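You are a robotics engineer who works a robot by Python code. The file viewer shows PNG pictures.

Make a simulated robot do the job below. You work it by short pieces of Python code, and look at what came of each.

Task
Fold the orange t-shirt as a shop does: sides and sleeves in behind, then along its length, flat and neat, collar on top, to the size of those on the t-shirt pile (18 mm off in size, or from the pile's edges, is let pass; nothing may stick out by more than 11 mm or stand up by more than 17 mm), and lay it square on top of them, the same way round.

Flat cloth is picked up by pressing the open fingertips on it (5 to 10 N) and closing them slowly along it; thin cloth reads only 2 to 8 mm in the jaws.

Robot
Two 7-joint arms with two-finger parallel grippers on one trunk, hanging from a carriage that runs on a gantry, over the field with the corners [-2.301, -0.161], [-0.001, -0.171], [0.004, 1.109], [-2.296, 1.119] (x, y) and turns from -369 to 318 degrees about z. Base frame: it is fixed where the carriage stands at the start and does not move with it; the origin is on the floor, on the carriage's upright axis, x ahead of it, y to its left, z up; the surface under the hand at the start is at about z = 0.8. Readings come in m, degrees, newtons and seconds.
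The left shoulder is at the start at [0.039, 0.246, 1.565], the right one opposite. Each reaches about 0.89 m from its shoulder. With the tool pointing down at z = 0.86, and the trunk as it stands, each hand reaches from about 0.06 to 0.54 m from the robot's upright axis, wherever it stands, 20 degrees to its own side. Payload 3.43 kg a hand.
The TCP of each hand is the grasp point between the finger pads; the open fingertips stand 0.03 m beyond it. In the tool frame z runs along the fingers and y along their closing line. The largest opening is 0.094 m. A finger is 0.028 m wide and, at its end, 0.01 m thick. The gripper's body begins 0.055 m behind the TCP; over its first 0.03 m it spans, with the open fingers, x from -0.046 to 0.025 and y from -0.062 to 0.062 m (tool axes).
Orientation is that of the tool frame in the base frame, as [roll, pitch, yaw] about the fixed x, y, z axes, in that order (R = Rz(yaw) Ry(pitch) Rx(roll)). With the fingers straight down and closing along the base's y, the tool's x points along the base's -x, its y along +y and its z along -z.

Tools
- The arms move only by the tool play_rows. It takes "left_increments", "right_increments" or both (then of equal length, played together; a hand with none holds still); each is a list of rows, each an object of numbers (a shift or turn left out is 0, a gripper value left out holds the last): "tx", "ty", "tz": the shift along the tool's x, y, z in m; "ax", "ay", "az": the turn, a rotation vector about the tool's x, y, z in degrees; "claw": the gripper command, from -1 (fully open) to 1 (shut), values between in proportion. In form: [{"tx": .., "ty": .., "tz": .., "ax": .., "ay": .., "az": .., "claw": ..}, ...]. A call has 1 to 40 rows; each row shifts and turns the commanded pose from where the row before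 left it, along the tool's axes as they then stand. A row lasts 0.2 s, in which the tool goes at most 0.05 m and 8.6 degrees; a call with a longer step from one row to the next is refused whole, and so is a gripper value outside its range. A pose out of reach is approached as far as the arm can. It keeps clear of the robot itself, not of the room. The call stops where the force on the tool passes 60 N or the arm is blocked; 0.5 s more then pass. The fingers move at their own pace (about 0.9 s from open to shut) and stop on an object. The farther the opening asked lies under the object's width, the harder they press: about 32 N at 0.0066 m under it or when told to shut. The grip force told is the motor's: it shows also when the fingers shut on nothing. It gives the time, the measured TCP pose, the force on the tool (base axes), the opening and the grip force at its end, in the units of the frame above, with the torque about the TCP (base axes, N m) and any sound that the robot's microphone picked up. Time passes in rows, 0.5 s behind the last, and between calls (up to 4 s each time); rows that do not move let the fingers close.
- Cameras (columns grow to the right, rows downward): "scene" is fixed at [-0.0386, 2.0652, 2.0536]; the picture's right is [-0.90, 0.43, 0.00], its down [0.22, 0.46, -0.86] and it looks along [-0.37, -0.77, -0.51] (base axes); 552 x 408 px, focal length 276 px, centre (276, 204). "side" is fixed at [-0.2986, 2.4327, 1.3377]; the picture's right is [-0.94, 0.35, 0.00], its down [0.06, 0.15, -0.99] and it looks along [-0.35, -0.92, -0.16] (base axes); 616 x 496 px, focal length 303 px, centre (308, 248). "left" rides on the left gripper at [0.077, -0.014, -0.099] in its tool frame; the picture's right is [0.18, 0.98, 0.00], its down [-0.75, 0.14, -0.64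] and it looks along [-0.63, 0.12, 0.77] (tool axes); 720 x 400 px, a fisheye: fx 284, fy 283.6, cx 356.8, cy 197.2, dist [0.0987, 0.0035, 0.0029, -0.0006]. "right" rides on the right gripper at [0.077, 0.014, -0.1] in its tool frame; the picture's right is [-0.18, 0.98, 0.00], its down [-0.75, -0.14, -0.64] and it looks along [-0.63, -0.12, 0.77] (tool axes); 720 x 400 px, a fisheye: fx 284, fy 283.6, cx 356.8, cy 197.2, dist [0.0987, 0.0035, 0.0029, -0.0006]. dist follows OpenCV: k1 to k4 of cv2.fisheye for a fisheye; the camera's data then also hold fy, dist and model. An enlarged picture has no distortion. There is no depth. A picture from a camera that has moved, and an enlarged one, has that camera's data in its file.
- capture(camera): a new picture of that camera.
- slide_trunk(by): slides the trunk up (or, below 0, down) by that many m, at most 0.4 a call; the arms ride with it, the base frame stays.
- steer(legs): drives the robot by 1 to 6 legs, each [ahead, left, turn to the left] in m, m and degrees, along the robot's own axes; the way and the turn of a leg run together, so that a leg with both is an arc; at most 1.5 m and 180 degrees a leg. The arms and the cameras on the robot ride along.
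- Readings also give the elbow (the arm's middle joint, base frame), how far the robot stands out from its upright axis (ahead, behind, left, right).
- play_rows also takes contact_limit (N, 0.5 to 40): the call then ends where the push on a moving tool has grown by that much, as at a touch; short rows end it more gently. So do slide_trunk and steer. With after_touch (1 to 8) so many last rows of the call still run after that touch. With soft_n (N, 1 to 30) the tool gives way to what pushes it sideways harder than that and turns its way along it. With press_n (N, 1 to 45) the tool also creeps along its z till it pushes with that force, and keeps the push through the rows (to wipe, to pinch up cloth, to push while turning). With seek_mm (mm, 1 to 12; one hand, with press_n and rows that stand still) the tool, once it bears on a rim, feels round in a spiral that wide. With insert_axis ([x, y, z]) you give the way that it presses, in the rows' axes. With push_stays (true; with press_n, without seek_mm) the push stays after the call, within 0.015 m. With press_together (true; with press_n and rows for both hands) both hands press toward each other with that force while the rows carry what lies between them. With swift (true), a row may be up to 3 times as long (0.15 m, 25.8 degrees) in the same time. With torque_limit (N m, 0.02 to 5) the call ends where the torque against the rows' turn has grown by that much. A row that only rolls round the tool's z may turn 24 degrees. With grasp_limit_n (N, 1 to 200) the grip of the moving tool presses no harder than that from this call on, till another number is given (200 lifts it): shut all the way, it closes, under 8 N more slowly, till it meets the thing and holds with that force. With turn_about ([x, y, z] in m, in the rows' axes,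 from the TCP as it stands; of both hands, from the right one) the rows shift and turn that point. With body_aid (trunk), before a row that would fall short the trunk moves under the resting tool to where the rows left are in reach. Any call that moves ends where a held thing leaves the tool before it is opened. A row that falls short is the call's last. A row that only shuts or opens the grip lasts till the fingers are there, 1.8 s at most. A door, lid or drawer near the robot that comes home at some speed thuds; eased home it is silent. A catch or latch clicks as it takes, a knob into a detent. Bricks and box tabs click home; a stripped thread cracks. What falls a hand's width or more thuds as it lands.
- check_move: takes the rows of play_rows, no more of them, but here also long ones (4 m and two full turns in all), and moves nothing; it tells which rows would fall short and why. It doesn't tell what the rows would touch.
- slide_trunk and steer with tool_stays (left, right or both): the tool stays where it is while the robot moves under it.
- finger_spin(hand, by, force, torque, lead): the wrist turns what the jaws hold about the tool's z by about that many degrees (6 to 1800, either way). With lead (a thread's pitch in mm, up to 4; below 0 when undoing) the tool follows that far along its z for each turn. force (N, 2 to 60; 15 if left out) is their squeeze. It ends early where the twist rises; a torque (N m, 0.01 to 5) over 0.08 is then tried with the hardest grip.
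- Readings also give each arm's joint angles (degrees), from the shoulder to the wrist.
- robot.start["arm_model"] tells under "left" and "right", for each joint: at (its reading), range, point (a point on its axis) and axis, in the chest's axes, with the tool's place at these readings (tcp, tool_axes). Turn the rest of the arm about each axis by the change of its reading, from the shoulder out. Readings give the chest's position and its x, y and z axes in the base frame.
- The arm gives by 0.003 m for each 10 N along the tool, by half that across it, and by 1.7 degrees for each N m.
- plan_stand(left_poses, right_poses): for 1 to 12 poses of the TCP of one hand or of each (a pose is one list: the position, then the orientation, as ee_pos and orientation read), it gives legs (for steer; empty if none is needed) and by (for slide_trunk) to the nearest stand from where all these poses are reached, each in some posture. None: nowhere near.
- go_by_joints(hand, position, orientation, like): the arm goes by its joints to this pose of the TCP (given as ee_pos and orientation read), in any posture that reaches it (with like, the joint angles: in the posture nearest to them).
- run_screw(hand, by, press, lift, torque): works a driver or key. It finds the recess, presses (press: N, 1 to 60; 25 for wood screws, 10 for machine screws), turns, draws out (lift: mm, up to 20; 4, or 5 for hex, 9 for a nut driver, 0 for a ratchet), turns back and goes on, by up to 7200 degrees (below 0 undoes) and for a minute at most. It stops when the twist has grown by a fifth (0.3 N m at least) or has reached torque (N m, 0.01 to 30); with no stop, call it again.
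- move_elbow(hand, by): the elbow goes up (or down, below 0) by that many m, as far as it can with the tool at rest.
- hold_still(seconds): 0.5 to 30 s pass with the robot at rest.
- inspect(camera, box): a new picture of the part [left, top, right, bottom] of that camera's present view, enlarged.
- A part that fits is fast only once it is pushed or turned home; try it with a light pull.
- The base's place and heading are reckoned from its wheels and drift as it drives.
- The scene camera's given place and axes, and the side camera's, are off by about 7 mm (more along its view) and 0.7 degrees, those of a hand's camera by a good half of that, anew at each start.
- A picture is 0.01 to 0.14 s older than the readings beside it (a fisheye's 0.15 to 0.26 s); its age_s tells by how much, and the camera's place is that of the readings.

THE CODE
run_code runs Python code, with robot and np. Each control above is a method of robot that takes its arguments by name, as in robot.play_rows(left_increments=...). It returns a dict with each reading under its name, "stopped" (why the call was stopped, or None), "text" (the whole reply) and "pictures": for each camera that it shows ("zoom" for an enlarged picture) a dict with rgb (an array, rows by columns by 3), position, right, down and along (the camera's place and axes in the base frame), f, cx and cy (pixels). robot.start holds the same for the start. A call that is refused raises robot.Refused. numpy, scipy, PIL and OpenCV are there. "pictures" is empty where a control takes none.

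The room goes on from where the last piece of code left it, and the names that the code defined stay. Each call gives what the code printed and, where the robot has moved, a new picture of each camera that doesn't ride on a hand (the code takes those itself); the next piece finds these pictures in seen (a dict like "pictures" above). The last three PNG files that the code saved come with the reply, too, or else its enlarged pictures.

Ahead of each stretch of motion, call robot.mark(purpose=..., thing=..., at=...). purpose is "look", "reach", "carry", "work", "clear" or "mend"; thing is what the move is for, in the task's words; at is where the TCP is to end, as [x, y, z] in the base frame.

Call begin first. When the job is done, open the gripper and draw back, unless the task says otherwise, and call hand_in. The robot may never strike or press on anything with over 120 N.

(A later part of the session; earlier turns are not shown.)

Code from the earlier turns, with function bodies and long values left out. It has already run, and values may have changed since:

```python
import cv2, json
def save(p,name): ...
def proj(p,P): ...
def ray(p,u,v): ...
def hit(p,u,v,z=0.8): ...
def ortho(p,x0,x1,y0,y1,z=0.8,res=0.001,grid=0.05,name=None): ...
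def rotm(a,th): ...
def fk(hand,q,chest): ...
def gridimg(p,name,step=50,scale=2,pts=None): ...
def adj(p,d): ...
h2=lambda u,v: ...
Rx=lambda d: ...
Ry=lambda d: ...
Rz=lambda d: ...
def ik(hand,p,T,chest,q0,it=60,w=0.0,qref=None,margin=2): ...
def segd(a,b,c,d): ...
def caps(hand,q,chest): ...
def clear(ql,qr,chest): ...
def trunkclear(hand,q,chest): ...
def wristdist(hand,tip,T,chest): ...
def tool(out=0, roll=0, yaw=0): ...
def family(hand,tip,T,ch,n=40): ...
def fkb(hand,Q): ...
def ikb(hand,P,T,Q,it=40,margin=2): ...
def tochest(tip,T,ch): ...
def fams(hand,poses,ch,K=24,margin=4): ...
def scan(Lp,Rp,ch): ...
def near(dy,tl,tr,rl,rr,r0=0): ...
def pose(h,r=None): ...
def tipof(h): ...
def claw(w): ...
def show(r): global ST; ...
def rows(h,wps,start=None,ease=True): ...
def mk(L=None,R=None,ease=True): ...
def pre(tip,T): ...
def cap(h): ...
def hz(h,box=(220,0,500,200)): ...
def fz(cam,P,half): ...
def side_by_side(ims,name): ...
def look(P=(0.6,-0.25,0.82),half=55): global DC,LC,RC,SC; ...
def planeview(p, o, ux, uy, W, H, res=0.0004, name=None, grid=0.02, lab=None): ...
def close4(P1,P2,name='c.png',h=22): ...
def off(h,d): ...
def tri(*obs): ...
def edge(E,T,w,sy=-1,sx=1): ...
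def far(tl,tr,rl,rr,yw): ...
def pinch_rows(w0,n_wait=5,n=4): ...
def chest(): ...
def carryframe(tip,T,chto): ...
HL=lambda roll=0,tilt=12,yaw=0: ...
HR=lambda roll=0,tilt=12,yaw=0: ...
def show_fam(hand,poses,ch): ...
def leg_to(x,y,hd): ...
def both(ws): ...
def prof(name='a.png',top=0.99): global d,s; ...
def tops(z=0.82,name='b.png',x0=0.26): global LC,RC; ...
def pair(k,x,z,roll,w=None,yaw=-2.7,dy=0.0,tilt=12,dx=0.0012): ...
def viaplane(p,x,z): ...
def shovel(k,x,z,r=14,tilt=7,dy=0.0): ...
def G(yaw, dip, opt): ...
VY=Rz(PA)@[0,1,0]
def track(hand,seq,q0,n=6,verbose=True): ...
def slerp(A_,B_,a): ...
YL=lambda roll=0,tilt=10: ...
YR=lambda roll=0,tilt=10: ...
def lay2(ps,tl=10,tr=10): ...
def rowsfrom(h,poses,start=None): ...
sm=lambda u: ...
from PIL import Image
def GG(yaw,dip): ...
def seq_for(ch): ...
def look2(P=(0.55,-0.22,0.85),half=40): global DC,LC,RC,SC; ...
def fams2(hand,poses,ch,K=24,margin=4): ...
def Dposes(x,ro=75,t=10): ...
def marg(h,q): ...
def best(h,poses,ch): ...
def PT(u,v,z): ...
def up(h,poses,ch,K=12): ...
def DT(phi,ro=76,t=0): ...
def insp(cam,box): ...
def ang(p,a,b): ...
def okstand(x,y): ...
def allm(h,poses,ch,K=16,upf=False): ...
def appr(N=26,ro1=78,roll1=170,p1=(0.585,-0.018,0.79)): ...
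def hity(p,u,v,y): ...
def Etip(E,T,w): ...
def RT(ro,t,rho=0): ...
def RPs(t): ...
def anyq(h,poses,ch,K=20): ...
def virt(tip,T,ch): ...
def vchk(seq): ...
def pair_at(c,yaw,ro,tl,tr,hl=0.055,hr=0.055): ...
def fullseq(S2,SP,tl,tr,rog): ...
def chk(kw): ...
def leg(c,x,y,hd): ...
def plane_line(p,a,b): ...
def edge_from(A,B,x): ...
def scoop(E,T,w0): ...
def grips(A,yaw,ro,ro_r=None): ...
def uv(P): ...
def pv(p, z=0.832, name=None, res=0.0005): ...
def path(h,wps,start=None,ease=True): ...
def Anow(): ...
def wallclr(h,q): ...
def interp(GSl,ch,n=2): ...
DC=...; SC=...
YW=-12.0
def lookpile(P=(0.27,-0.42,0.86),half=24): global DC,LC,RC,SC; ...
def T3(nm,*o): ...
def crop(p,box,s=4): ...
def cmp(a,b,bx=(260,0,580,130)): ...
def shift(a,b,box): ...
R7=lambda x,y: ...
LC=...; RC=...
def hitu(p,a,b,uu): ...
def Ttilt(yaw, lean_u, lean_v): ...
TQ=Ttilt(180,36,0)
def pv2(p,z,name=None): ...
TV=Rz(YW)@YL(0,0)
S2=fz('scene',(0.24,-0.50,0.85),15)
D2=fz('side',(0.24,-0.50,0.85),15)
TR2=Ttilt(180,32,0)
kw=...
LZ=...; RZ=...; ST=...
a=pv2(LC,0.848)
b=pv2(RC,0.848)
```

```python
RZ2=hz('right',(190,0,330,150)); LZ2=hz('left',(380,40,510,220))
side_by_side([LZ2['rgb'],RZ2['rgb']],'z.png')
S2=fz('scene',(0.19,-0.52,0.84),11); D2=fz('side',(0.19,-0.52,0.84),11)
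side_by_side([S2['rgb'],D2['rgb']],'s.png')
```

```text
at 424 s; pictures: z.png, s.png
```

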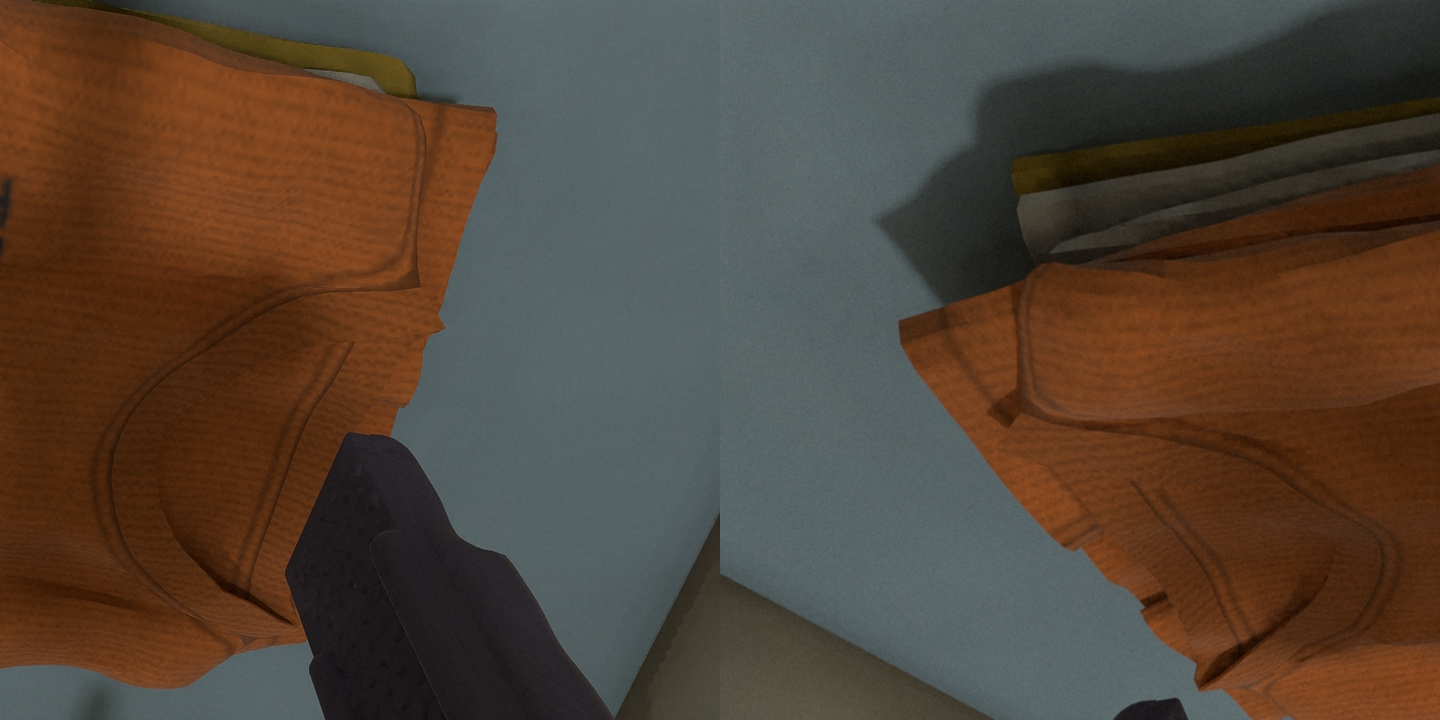

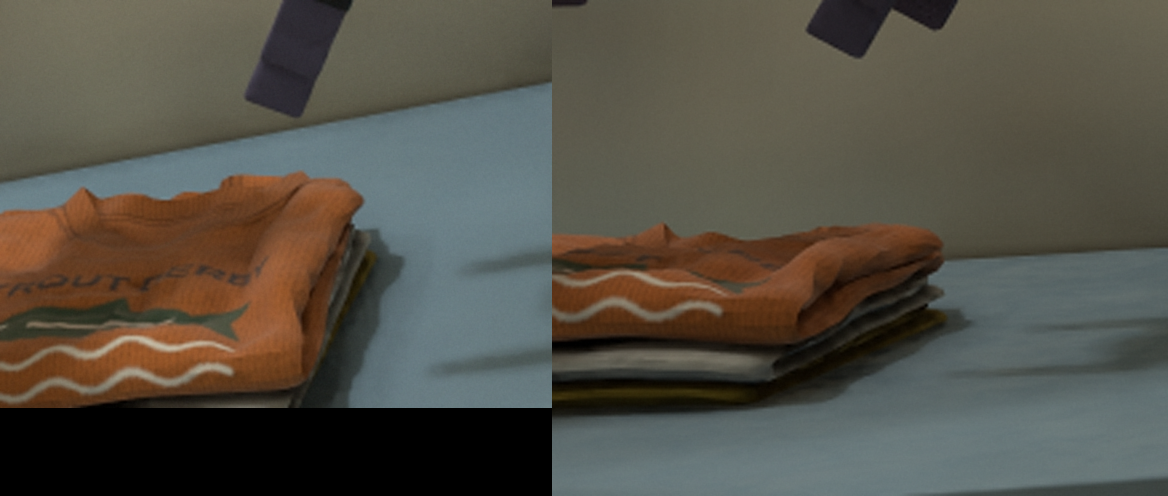

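```python
Q=lambda x,y:(RZ2,x-720,y)
T3('neck -x',(LZ2,297,626),Q(1008,428))
T3('neck +x',(LZ2,445,326),Q(1199,690))
T3('seam -x',(LZ2,250,640),Q(1022,402))
T3('neck -x sc',Q(1008,428),(S2,303,172))
T3('+x flap hem',(LZ2,405,406),Q(1142,611))
T3('-x flap hem',Q(1072,549),(S2,228,177))
T3('must far -x',Q(1013,160),(S2,378,253)); T3('must far -x',Q(1013,160),(D2,947-552,318))
T3('white far -x',Q(1018,205),(S2,373,234)); T3('white far -x',Q(1018,205),(D2,943-552,293))
T3('shoulder -x',Q(1042,265),(S2,364,200)); T3('hem -x',Q(899,322),(S2,364,200)); T3('hem -x',Q(899,322),(D2,944-552,262))
for uu in (-0.084,-0.088,-0.092,-0.096): print(hitu(RZ2,179,322,uu),hitu(RZ2,322,265,uu))
print(uv(hit(LZ2,415,75,0.806)),uv(hit(LZ2,380,88,0.822)),uv(hit(LZ2,497,112,0.84)),uv(hit(LZ2,420,112,0.847)))
```

```text
neck -x uv [-0.0612 -0.1239] z 0.8433 [[-6.6, -3.6], [-10.2, 6.0]]
neck +x uv [ 0.0527 -0.1226] z 0.8527 [[0.4, 0.2], [0.4, -0.2]]
seam -x uv [-0.0705 -0.1118] z 0.845 [[-0.2, -0.1], [-0.4, 0.2]]
neck -x sc uv [-0.0681 -0.1164] z 0.8496 [[0.1, 0.7], [4.0, 2.7]]
+x flap hem uv [ 0.0228 -0.129 ] z 0.839 [[-0.8, -0.4], [-0.8, 0.5]]
-x flap hem uv [-0.0234 -0.1261] z 0.849 [[-0.0, -0.1], [-0.7, -0.6]]
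must far -x uv [-0.0969 -0.0992] z 0.8044 [[-0.2, -0.4], [-2.9, -1.3]]
must far -x uv [-0.0953 -0.1005] z 0.8018 [[-0.5, -0.7], [-6.3, -2.2]]
white far -x uv [-0.0969 -0.0973] z 0.8187 [[-0.3, -0.8], [-4.9, -2.2]]
white far -x uv [-0.0952 -0.0985] z 0.8161 [[-0.5, -0.7], [-6.1, -2.3]]
shoulder -x uv [-0.1019 -0.0874] z 0.8448 [[-0.1, -0.3], [-1.8, -1.0]]
hem -x uv [-0.0821 -0.1363] z 0.8257 [[-0.7, -2.1], [-13.4, -7.5]]
hem -x uv [-0.0825 -0.136 ] z 0.8266 [[-0.5, -0.7], [-6.4, -2.7]]
(array([-0.084 , -0.1345]), np.float64(0.8288)) (array([-0.084 , -0.0994]), np.float64(0.8208))
(array([-0.088, -0.131]), np.float64(0.834)) (array([-0.088 , -0.0967]), np.float64(0.8262))
(array([-0.092 , -0.1275]), np.float64(0.8392)) (array([-0.092 , -0.0941]), np.float64(0.8316))
(array([-0.096, -0.124]), np.float64(0.8443)) (array([-0.096 , -0.0914]), np.float64(0.837))
[ 0.1029 -0.1053] [ 0.1001 -0.0913] [ 0.1028 -0.116 ] [ 0.1001 -0.0942]
at 424 s; pictures: none, as the robot has not moved
```

```python
print('white rim',hitu(RZ,596,113,-0.095), 'orange apex', hitu(RZ,626,150,-0.10))
for ro in (60,52):
    TF=Ttilt(0,0,-ro); d=TF[:,2]; n=np.cross(d,Rz(YW)@[1,0,0]); n*=np.sign(n[2])
    low=PT(-0.035,0.096,0.834); tipF=low+0.02*n
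    wp=[(9,PT(0.0,0.135,0.94),Ttilt(0,0,-ro*0.7),0.04),(15,tipF-0.035*d,TF,0.04),(20,tipF,TF,0.04),(26,tipF+0.03*np.array(VY),TF,0.04)]
    kw=mk(wp); print(ro,uv(tipF),tipF[2],chk(kw))
    ch=chest(); ql=np.array(ST['left_joint angles']); qr=np.array(ST['right_joint angles'])
    for w in wp:
        e,ql=track('left',[(w[1],w[2],ch)],ql,verbose=False)
        print('  ',round(e,4),ql.round(),'arms',round(clear(ql,qr,ch),3),'el',fk('left',ql,ch)[2][3].round(3),'low',round(min(min(a[2],b[2])-r for a,b,r in [c for i,c in enumerate(caps('left',ql,ch)) if i!=5]),3))
```

```text
white rim (array([-0.095 ,  0.0979]), np.float64(0.8233)) orange apex (array([-0.1   ,  0.0999]), np.float64(0.8488))
left_increments 26 max step 0.0257 5.75
every row is in reach
60 [-0.0349  0.086 ] 0.8513205080756887 True
   0.0001 [  63.   86. -125.  138.    7.  -26.  -36.] arms 0.132 el [0.5   0.074 1.322] low 0.953
   0.0 [  37.   67. -123.  119.   46.   -8.  -50.] arms 0.137 el [0.491 0.017 1.223] low 0.849
   0.0001 [  33.   63. -115.  115.   42.  -10.  -49.] arms 0.117 el [0.482 0.006 1.201] low 0.832
   0.0 [  27.   66. -112.  116.   42.   -6.  -51.] arms 0.143 el [0.481 0.031 1.209] low 0.832
left_increments 26 max step 0.0253 4.99
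every row is in reach
52 [-0.0349  0.0837] 0.8497602150721344 True
   0.0002 [  68.   85. -123.  140.   -5.  -31.  -27.] arms 0.125 el [0.504 0.063 1.322] low 0.962
   0.0 [  42.   69. -123.  124.   36.  -19.  -48.] arms 0.123 el [0.498 0.015 1.239] low 0.866
   0.0001 [  38.   64. -115.  119.   33.  -20.  -46.] arms 0.102 el [0.49  0.    1.214] low 0.845
   0.0 [  32.   68. -112.  120.   34.  -16.  -49.] arms 0.129 el [0.488 0.026 1.223] low 0.845
at 424 s; pictures: scene, side
```

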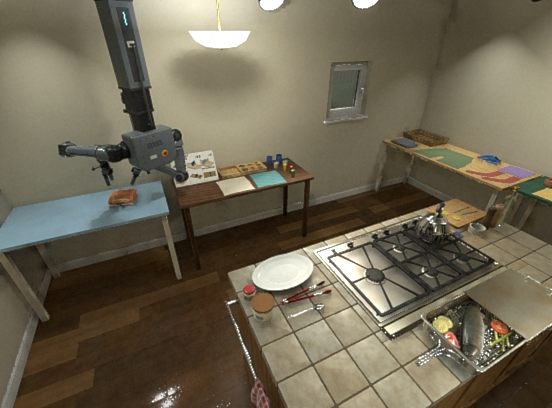

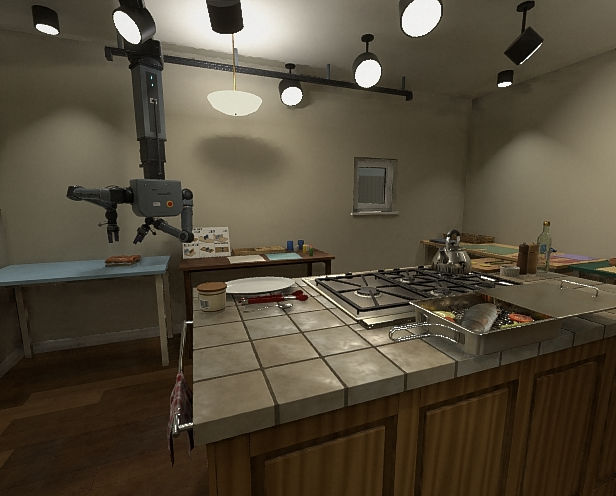

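```python
B6=dict(L=LC,R=RC,S=SC,D=DC,RZ=RZ2)
TF=Ttilt(0,0,-60); dF=TF[:,2]; nF=np.cross(dF,Rz(YW)@[1,0,0]); nF*=np.sign(nF[2])
tipF=PT(-0.035,0.096,0.834)+0.02*nF
kw=mk([(10,PT(0.005,0.12,0.945),Ttilt(0,0,-42),0.04),(18,tipF-0.032*dF,TF,0.04)])
if chk(kw):
    robot.mark(purpose='reach',thing="orange t-shirt's fold, to pull the lower half in",at=[float(x) for x in tipF-0.03*dF])
    r=robot.play_rows(**kw); show(r)
    lookpile(half=20)
    LZ=hz('left',(260,0,460,190)); RZ=hz('right',(400,0,540,150))
    side_by_side([LZ['rgb'],RZ['rgb']],'z.png')
```

```text
left_increments 18 max step 0.0209 5.23
every row is in reach
t 427.8 stopped: None
left tip [ 0.2545 -0.3141  0.8674] z [-0.18 -0.85 -0.5 ] y [-0.1  -0.48  0.87] F [1.4, -0.3, -0.8] w 0.04 g 0.0 q [37, 66, -123, 118, 46, -8, -50] el [0.491, 0.013, 1.22]
right tip [ 0.1521 -0.4081  0.9745] z [ 0.52 -0.11 -0.85] y [0.21 0.98 0.  ] F [3.1, -2.2, -0.6] w 0.0941 g 0.0 q [-16, -5, -28, 129, -34, -87, 8] el [-0.239, -0.211, 1.029]
base [-0.0469, -0.1389, -61.3] [-0.047, -0.1393, 1.3593]
["left joints allow a turn about the tool's z of: [120.0, -220.0]", 'stops so far: 1']
at 428 s; pictures: scene, side, s.png, h.png, z.png
```

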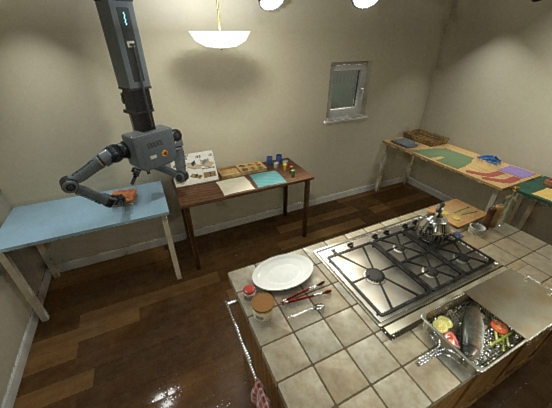

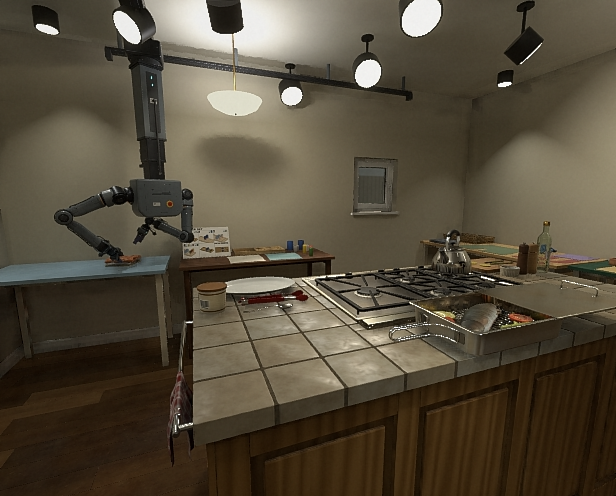

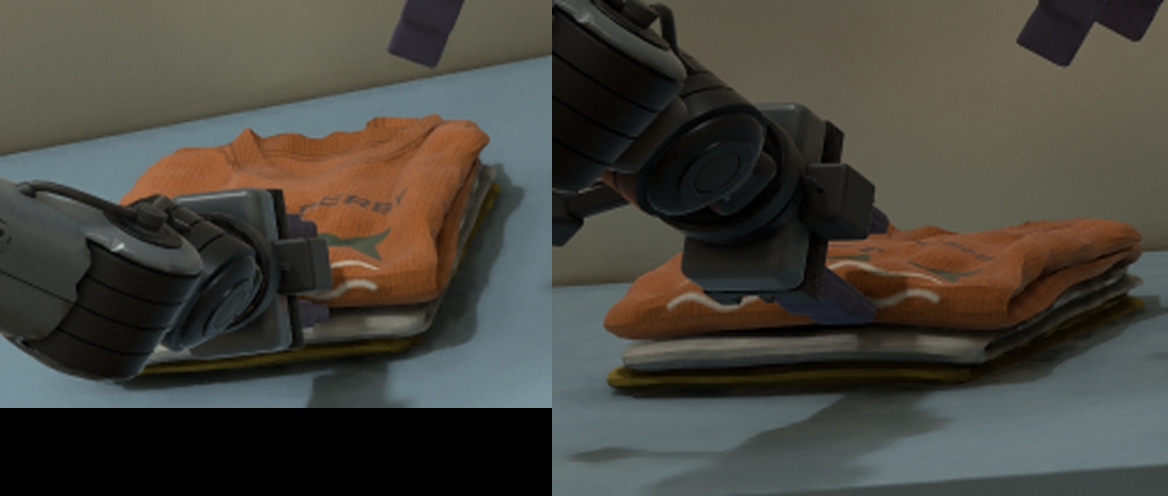

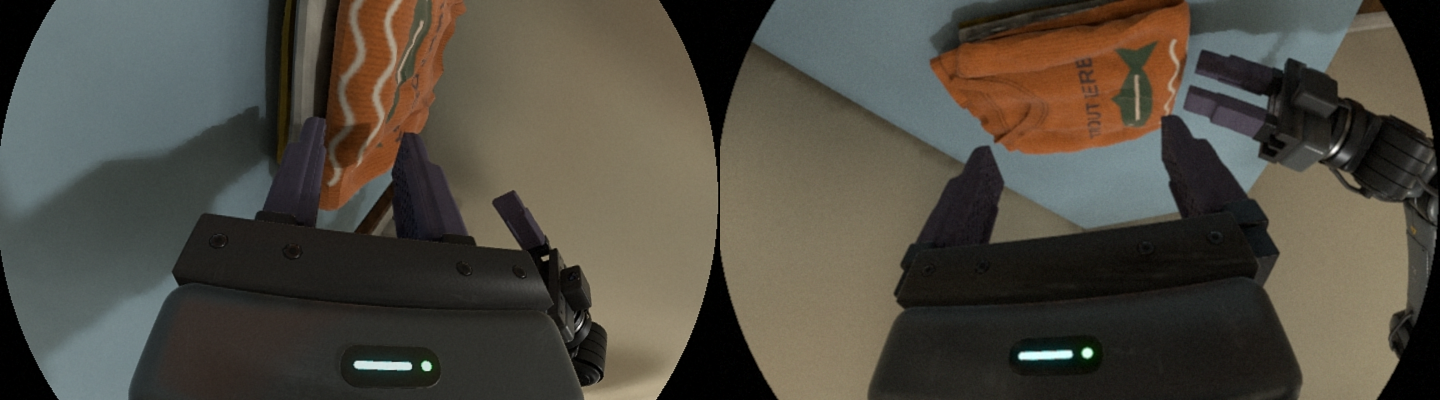

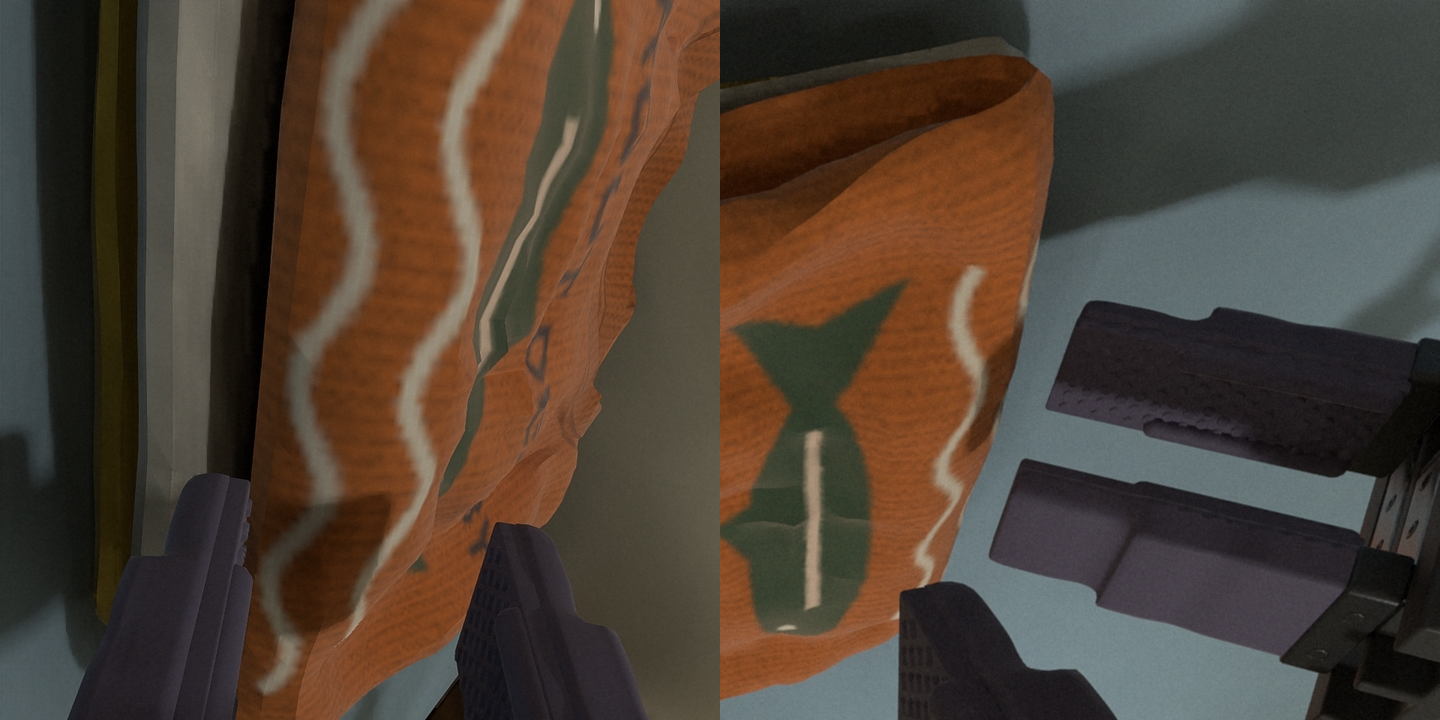

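```python
tipF=PT(-0.035,0.095,0.832)+0.02*nF; vy=np.array(VY)
P_=[(tipF-k*dF,TF,0.04) for k in (0.028,0.020,0.012,0.005,0.001,0.0)]
P_+=[(tipF+0.0016*(i+1)*vy,TF,w) for i,w in enumerate((0.034,0.027,0.020,0.014))]
t1=tipF+0.008*vy
P_+=[(t1,TF,0.0)]*5
P_+=[(t1+s*vy+[0,0,0.003*s/0.018],TF,0.0) for s in (0.002,0.005,0.009,0.013,0.016,0.018)]
R_=rowsfrom('left',P_)
for d_ in R_[10:]: d_['claw']=1.0
def cmp2(a,b,bx,s=4):
    im=np.vstack([crop(a,bx,s),crop(b,bx,s)])
    for x in range(0,im.shape[1],80): cv2.line(im,(x,0),(x,im.shape[0]),(255,255,255),1)
    Image.fromarray(im).save('c.png')
if chk({'left_increments':R_}):
    robot.mark(purpose='work',thing="orange t-shirt, pulled by its fold to bring the hem in",at=[float(x) for x in P_[-1][0]-0.03*dF])
    r=robot.play_rows(left_increments=R_); show(r)
    lookpile(half=20)
    cmp2(B6['R'],RC,(200,0,520,160))
```

```text
left_increments 21 max step 0.008 0.3
every row is in reach
t 432.3 stopped: None
left tip [ 0.2554 -0.3156  0.8516] z [-0.18 -0.85 -0.5 ] y [-0.11 -0.49  0.86] F [0.2, -1.4, 0.1] w 0.0076 g 20.8 q [35, 64, -122, 116, 46, -9, -49] el [0.487, 0.008, 1.211]
right tip [ 0.1521 -0.4079  0.9744] z [ 0.52 -0.11 -0.85] y [0.21 0.98 0.  ] F [3.1, -2.2, -0.7] w 0.0941 g 0.1 q [-16, -5, -28, 129, -34, -87, 8] el [-0.238, -0.211, 1.029]
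base [-0.0469, -0.1389, -61.3] [-0.047, -0.1392, 1.3593]
["left joints allow a turn about the tool's z of: [120.0, -220.0]", 'stops so far: 1']
at 432 s; pictures: scene, side, s.png, h.png, c.png
```

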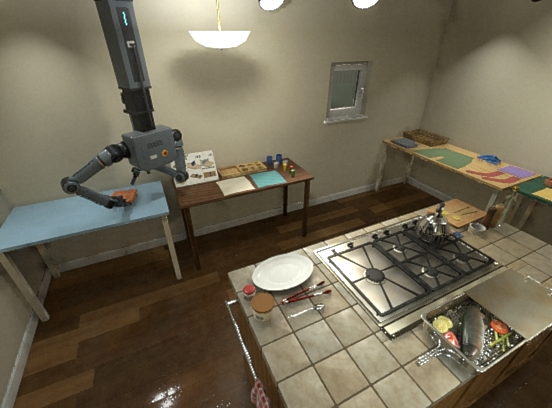

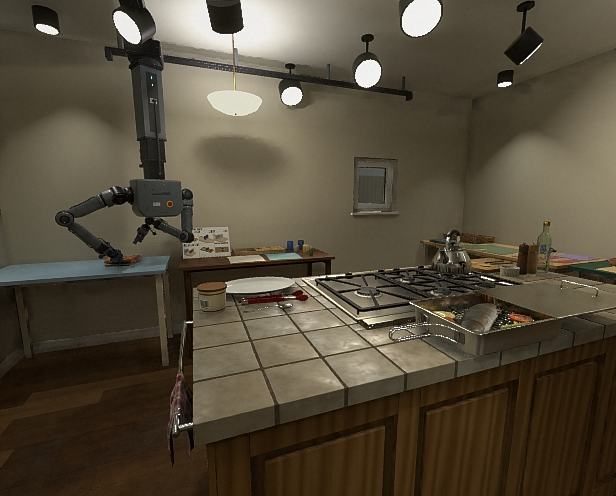

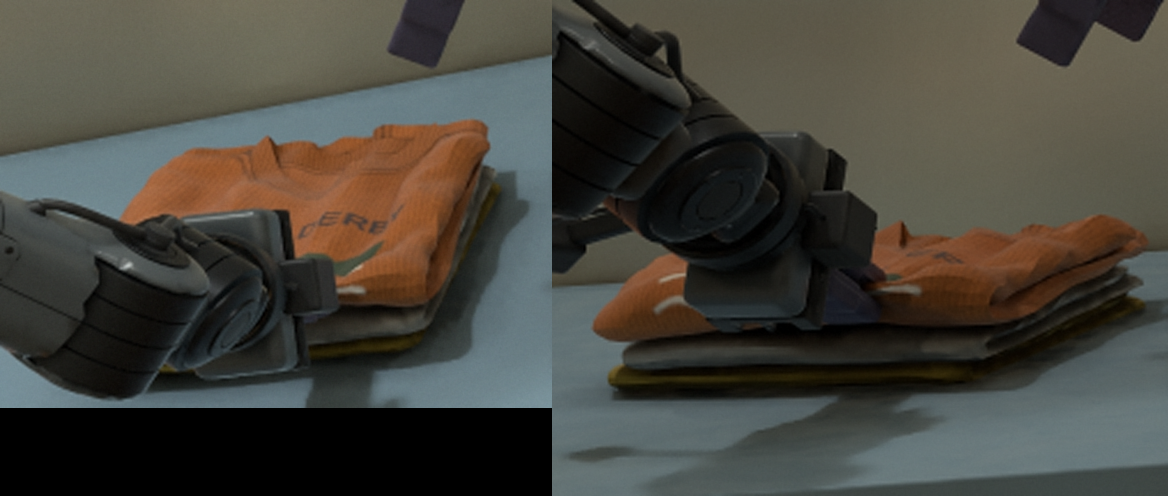

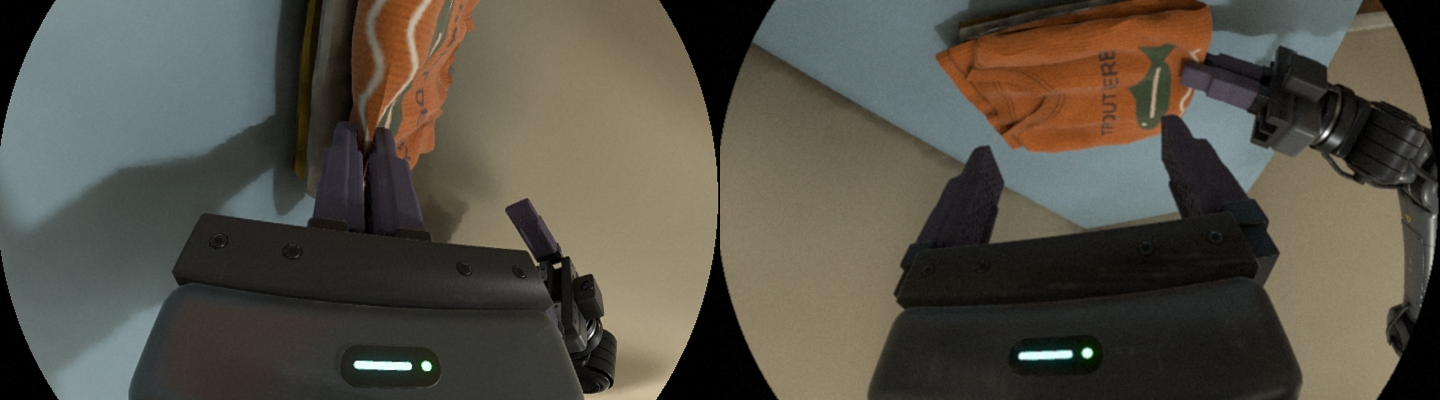

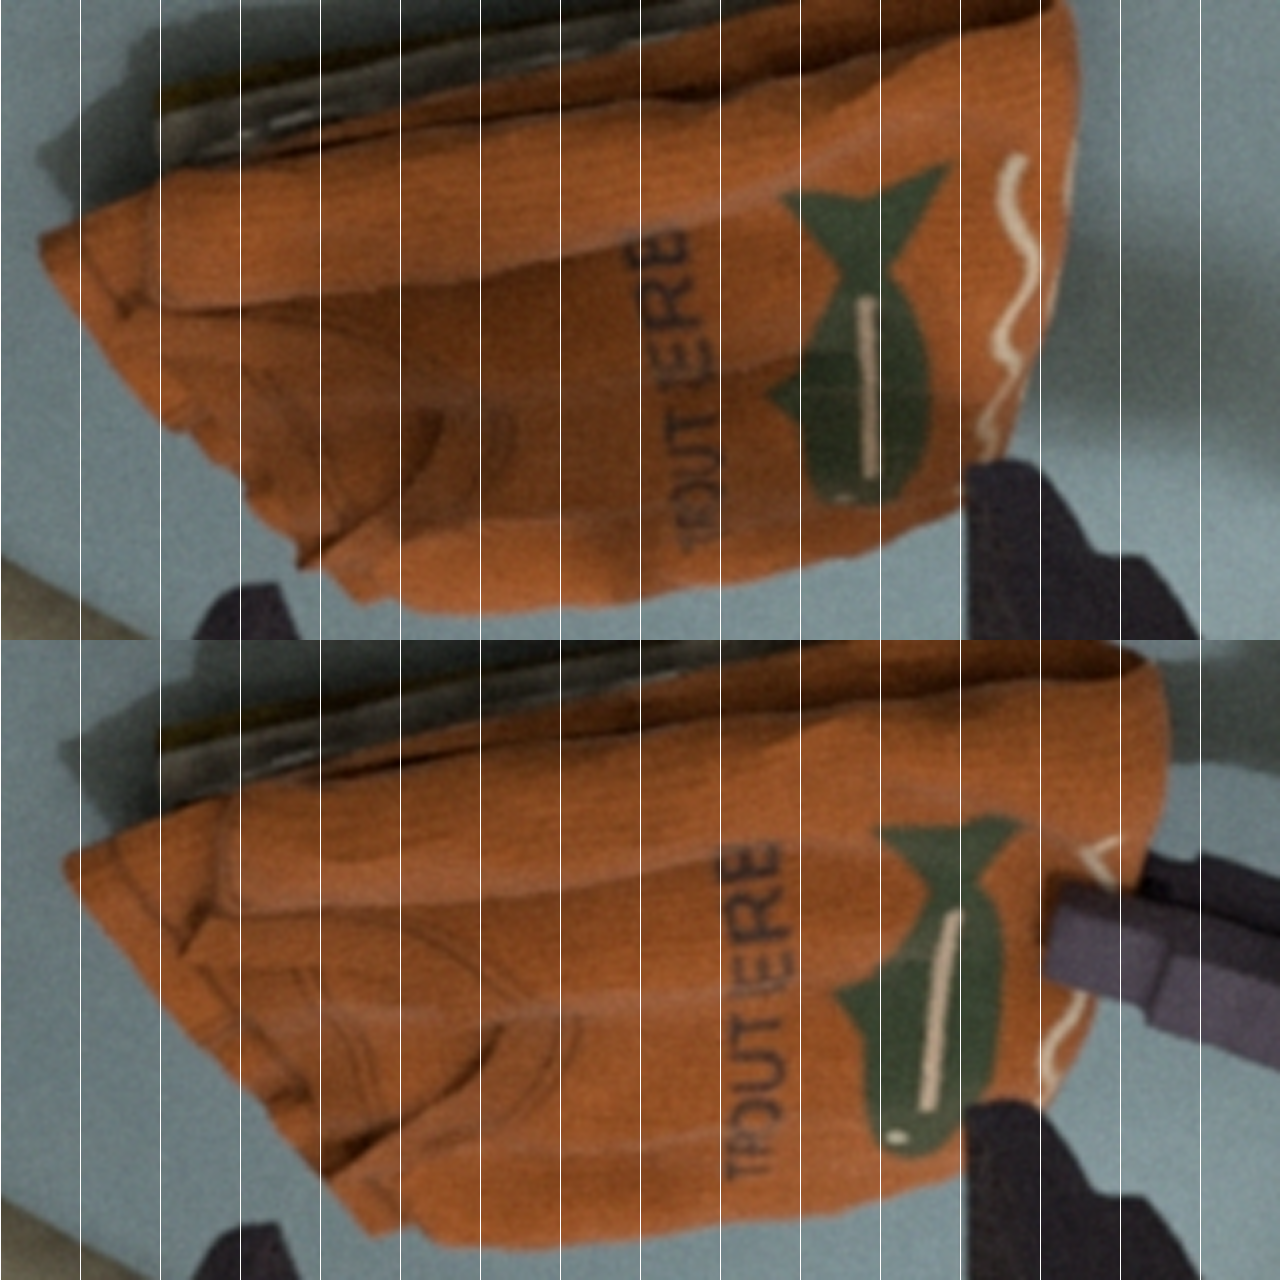

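```python
t2=tipof('left')
kw=mk([(7,t2+0.018*vy,TF,None)])
if chk(kw):
    r=robot.play_rows(**kw); show(r)
    lookpile(half=20)
    RZ2=hz('right',(190,0,330,150))
    cmp2(B6['R'],RC,(200,0,520,160))
    side_by_side([B6['RZ']['rgb'],RZ2['rgb']],'z.png')
```

```text
left_increments 7 max step 0.0035 0.06
every row is in reach
t 434.1 stopped: None
left tip [ 0.2595 -0.2984  0.8516] z [-0.18 -0.85 -0.5 ] y [-0.1  -0.49  0.87] F [0.3, -1.1, -1.1] w 0.0076 g 20.7 q [34, 66, -122, 116, 48, -6, -50] el [0.487, 0.018, 1.215]
right tip [ 0.1521 -0.408   0.9744] z [ 0.52 -0.11 -0.85] y [0.21 0.98 0.  ] F [3.1, -2.1, -0.5] w 0.0941 g 0.0 q [-16, -5, -28, 129, -34, -87, 8] el [-0.239, -0.211, 1.029]
base [-0.0469, -0.1389, -61.3] [-0.047, -0.1393, 1.3593]
["left joints allow a turn about the tool's z of: [120.0, -220.0]", 'stops so far: 1']
at 434 s; pictures: scene, side, h.png, c.png, z.png
```

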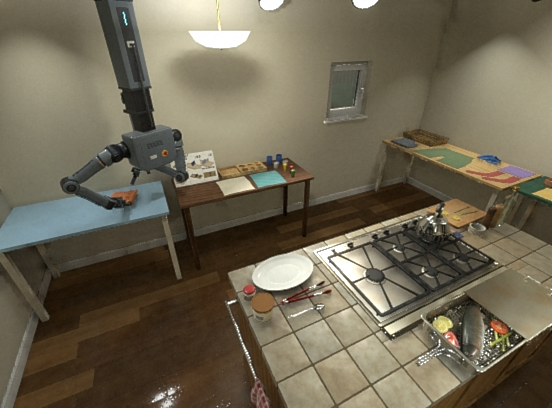

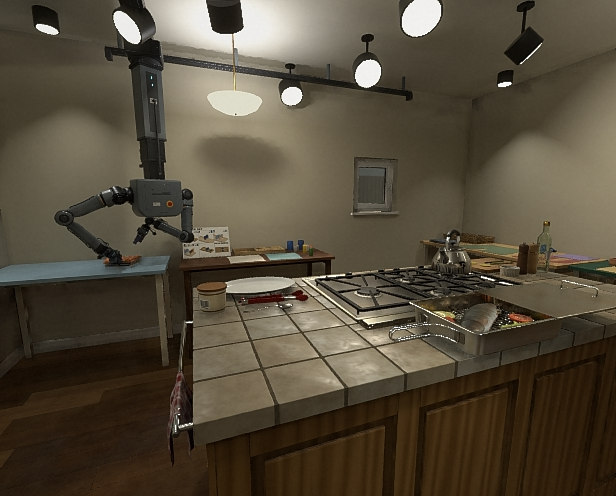

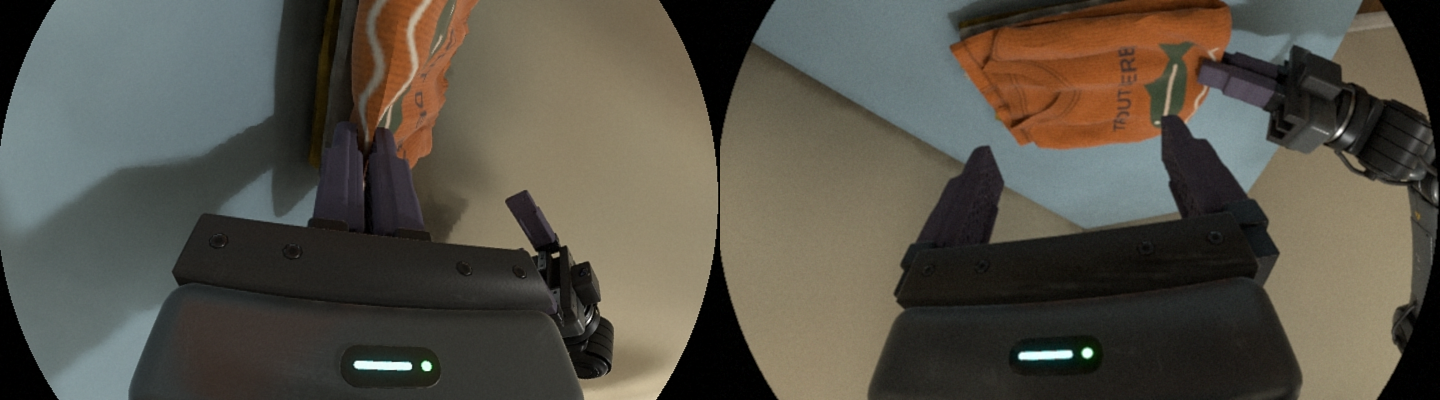

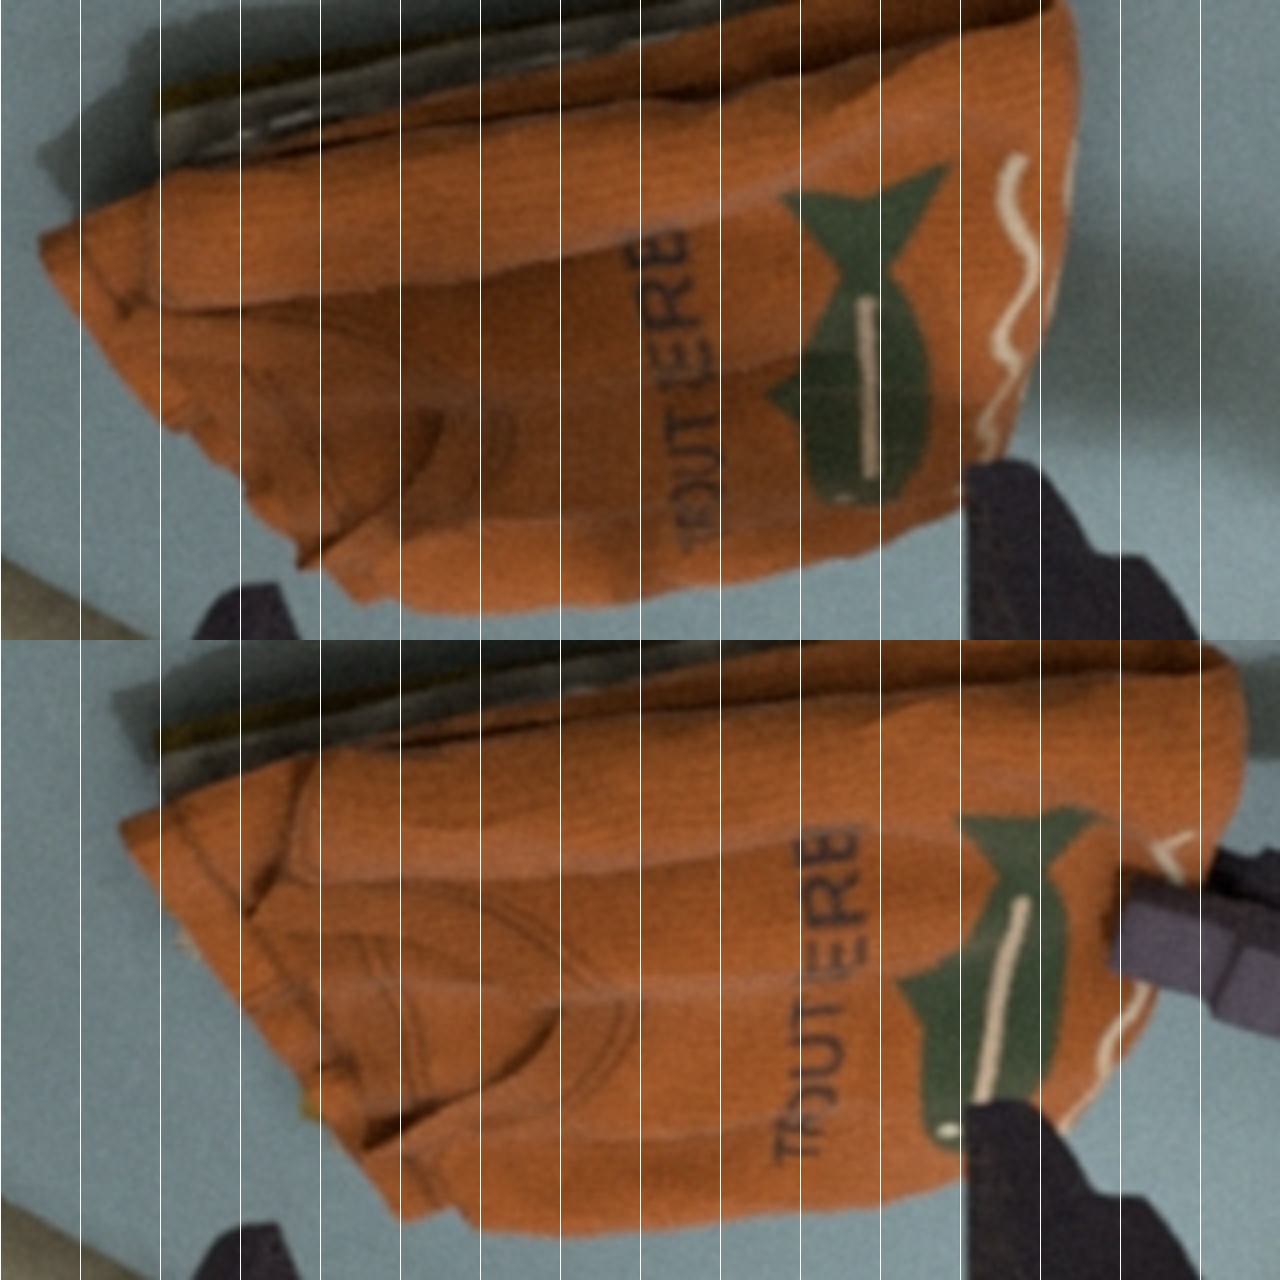

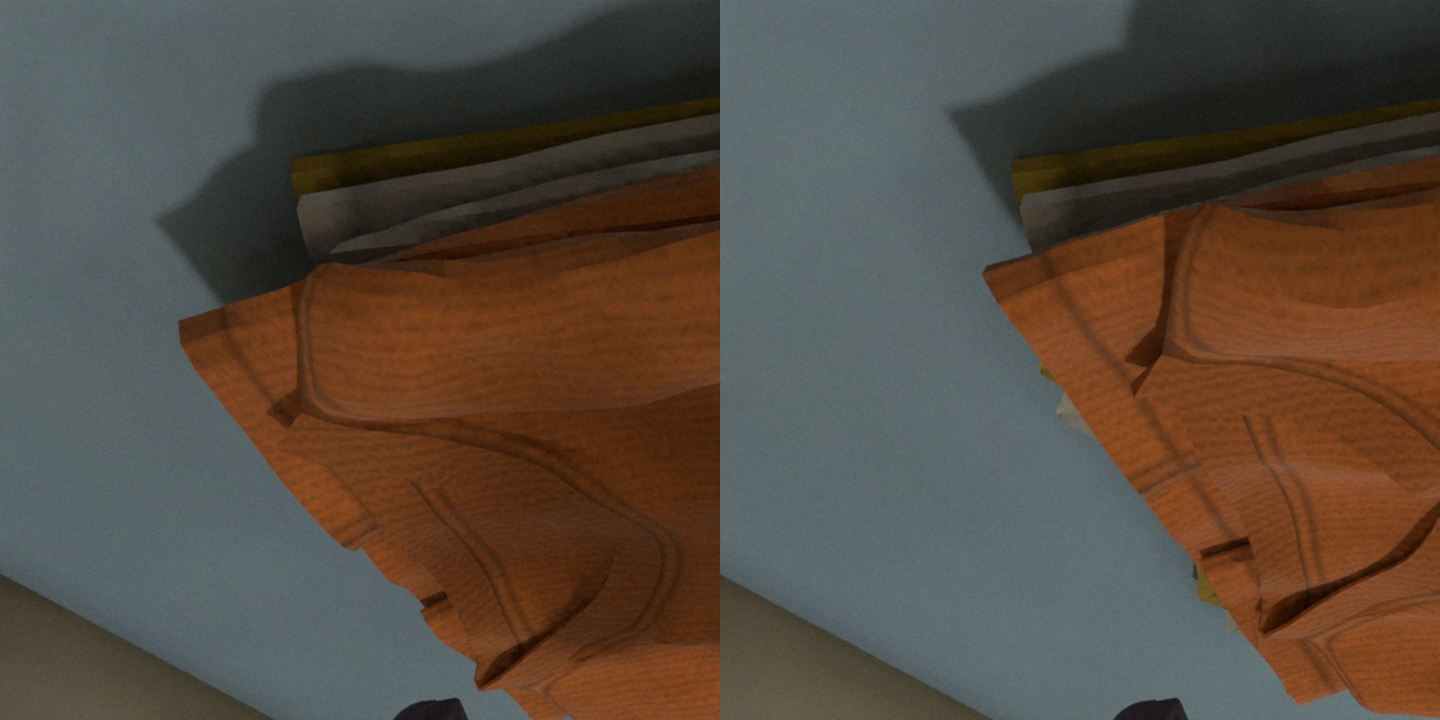

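```python
for nm,(a,b),z in [('hem -x',(263,272),0.838),('hem -x flap',(422,497),0.843),('hem +x flap',(482,562),0.842),('hem +x',(575,702),0.84),('white neck -x',(337,412),0.825),('must neck -x',(320,372),0.808),('must neck +x',(479,597),0.808),('shoulder -x',(492,204),0.846),('neck -x',(412,396),0.846),('neck +x',(541,636),0.853)]:
    print(nm,uv(hit(RZ2,a,b,z)))
print('before',uv(hit(B6['RZ'],179,322,0.834)),uv(hit(B6['RZ'],352,549,0.845)),uv(hit(B6['RZ'],422,611,0.84)))
print(uv(hit(RC,1021-720,147,0.84)),uv(hit(B6['R'],1011-720,151,0.84)))
side_by_side([SC['rgb'],DC['rgb']],'s.png'); Image.fromarray(pv2(RC,0.842)).save('p.png')
```

```text
hem -x [-0.0985 -0.1033]
hem -x flap [-0.0316 -0.1012]
hem +x flap [ 0.0001 -0.0981]
hem +x [ 0.0919 -0.1012]
white neck -x [-0.0477 -0.1171]
must neck -x [-0.0458 -0.1237]
must neck +x [ 0.0611 -0.126 ]
shoulder -x [-0.1078 -0.0482]
neck -x [-0.0673 -0.0857]
neck +x [ 0.0266 -0.0901]
before [-0.088 -0.131] [-0.0186 -0.1289] [ 0.0213 -0.1279]
[ 0.0966 -0.1008] [ 0.1034 -0.1187]
at 434 s; pictures: s.png, p.png
```

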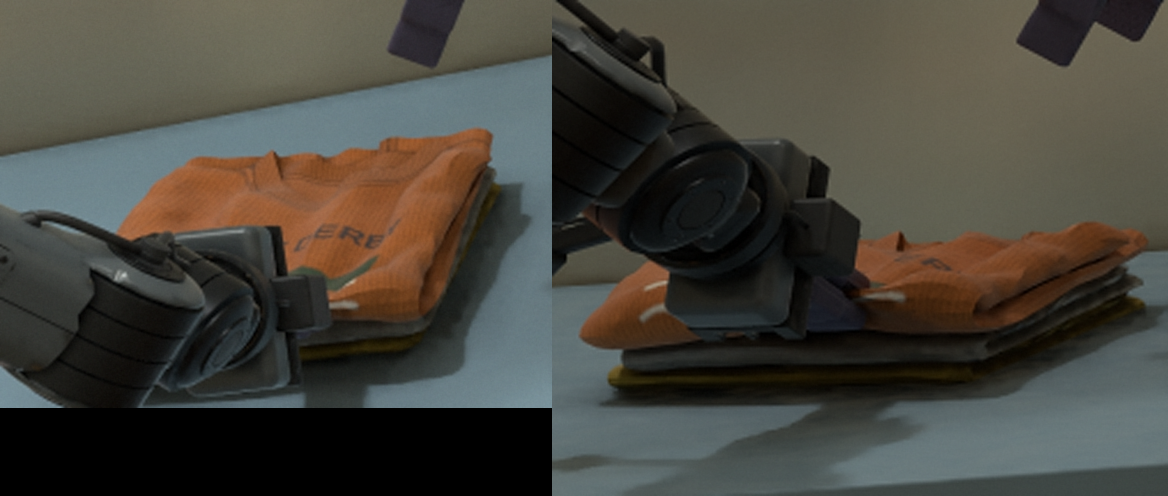

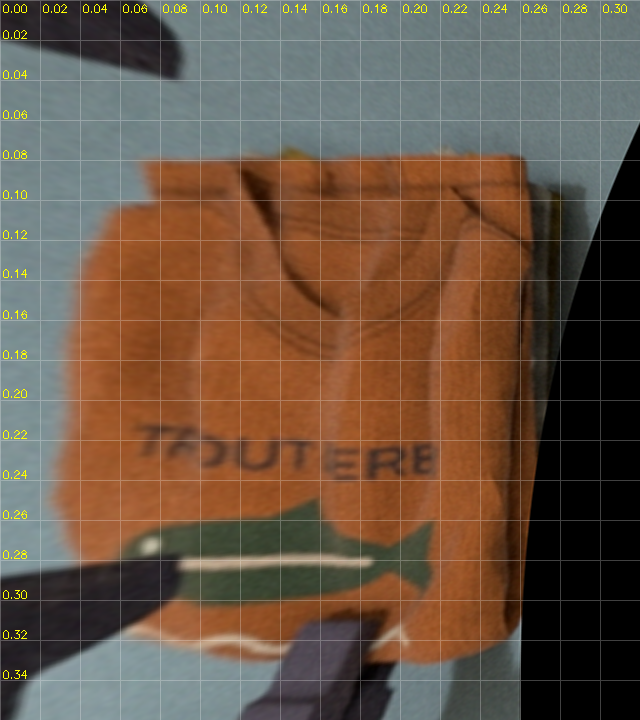

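```python
t2=tipof('left')
TN=Ttilt(0,0,5)
def Tgen(yaw,lean,roll):
    # yaw of the finger's width from +u; lean along that width (fingertips toward +u); roll: fingertips toward +v
    R_=Rz(yaw); return R_@Ttilt(180,lean,roll)
TRs=Tgen(-18,22,5)
Lw=[(3,t2-[0,0,0.001],TF,0.036),(6,t2+0.028*vy+[0,0,0.004],TF,0.036),(10,PT(-0.02,0.16,0.905),Ttilt(0,0,-46),0.036),(17,PT(0.04,0.04,0.935),Ttilt(0,0,-14),0.036),(24,PT(0.064,-0.066,0.90),TN,0.036)]
Rw=[(12,PT(-0.115,-0.01,0.968),Tgen(-3,31,1),0.036),(24,PT(-0.088,-0.05,0.905),TRs,0.036)]
kw=mk(Lw,Rw); ok=chk(kw)
ch=chest(); ql=np.array(ST['left_joint angles']); qr=np.array(ST['right_joint angles'])
for l_,r_ in [(Lw[2],Rw[0]),(Lw[3],Rw[0]),(Lw[4],Rw[1]),((0,PT(0.064,-0.066,0.84),TN),(0,PT(-0.088,-0.05,0.843),TRs)),((0,PT(0.076,-0.095,0.86),TN),(0,PT(-0.077,-0.105,0.86),Tgen(-10,22,5)))]:
    e1,ql=track('left',[(l_[1],l_[2],ch)],ql,verbose=False); e2,qr=track('right',[(r_[1],r_[2],ch)],qr,verbose=False)
    print('  ',round(e1,4),round(e2,4),ql.round(),qr.round(),'wall',round(wallclr('left',ql),3),round(wallclr('right',qr),3),'arms',round(clear(ql,qr,ch),3),'elR',fk('right',qr,ch)[2][3].round(3))
```

```text
left_increments 24 max step 0.0277 5.02
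right_increments 24 max step 0.0088 1.92
every row is in reach
   0.0 0.0 [  39.   83. -115.  134.   24.  -19.  -48.] [-15.  -3. -29. 128. -30. -87.  10.] wall 0.421 0.229 arms 0.152 elR [-0.244 -0.224  1.026]
   0.0002 0.0 [ 71.  54. -94. 121. -65. -25.  20.] [-15.  -3. -30. 128. -28. -87.   9.] wall 0.261 0.229 arms 0.108 elR [-0.246 -0.225  1.026]
   0.0 0.0 [  80.   21. -104.   78.  -76.   -4.   17.] [ -5.  -2. -31. 112. -19. -87.  20.] wall 0.119 0.186 arms 0.091 elR [-0.222 -0.278  1.02 ]
   0.0002 0.0 [  77.   17. -111.   71.  -67.   -3.   15.] [ -4.   3. -35. 104. -17. -76.  22.] wall 0.119 0.186 arms 0.091 elR [-0.243 -0.298  1.019]
   0.0001 0.0 [  79.   13. -113.   64.  -68.    2.   13.] [ -2.  -8. -16. 100. -34. -81.  10.] wall 0.088 0.123 arms 0.095 elR [-0.186 -0.281  1.024]
at 434 s; pictures: scene, side
```

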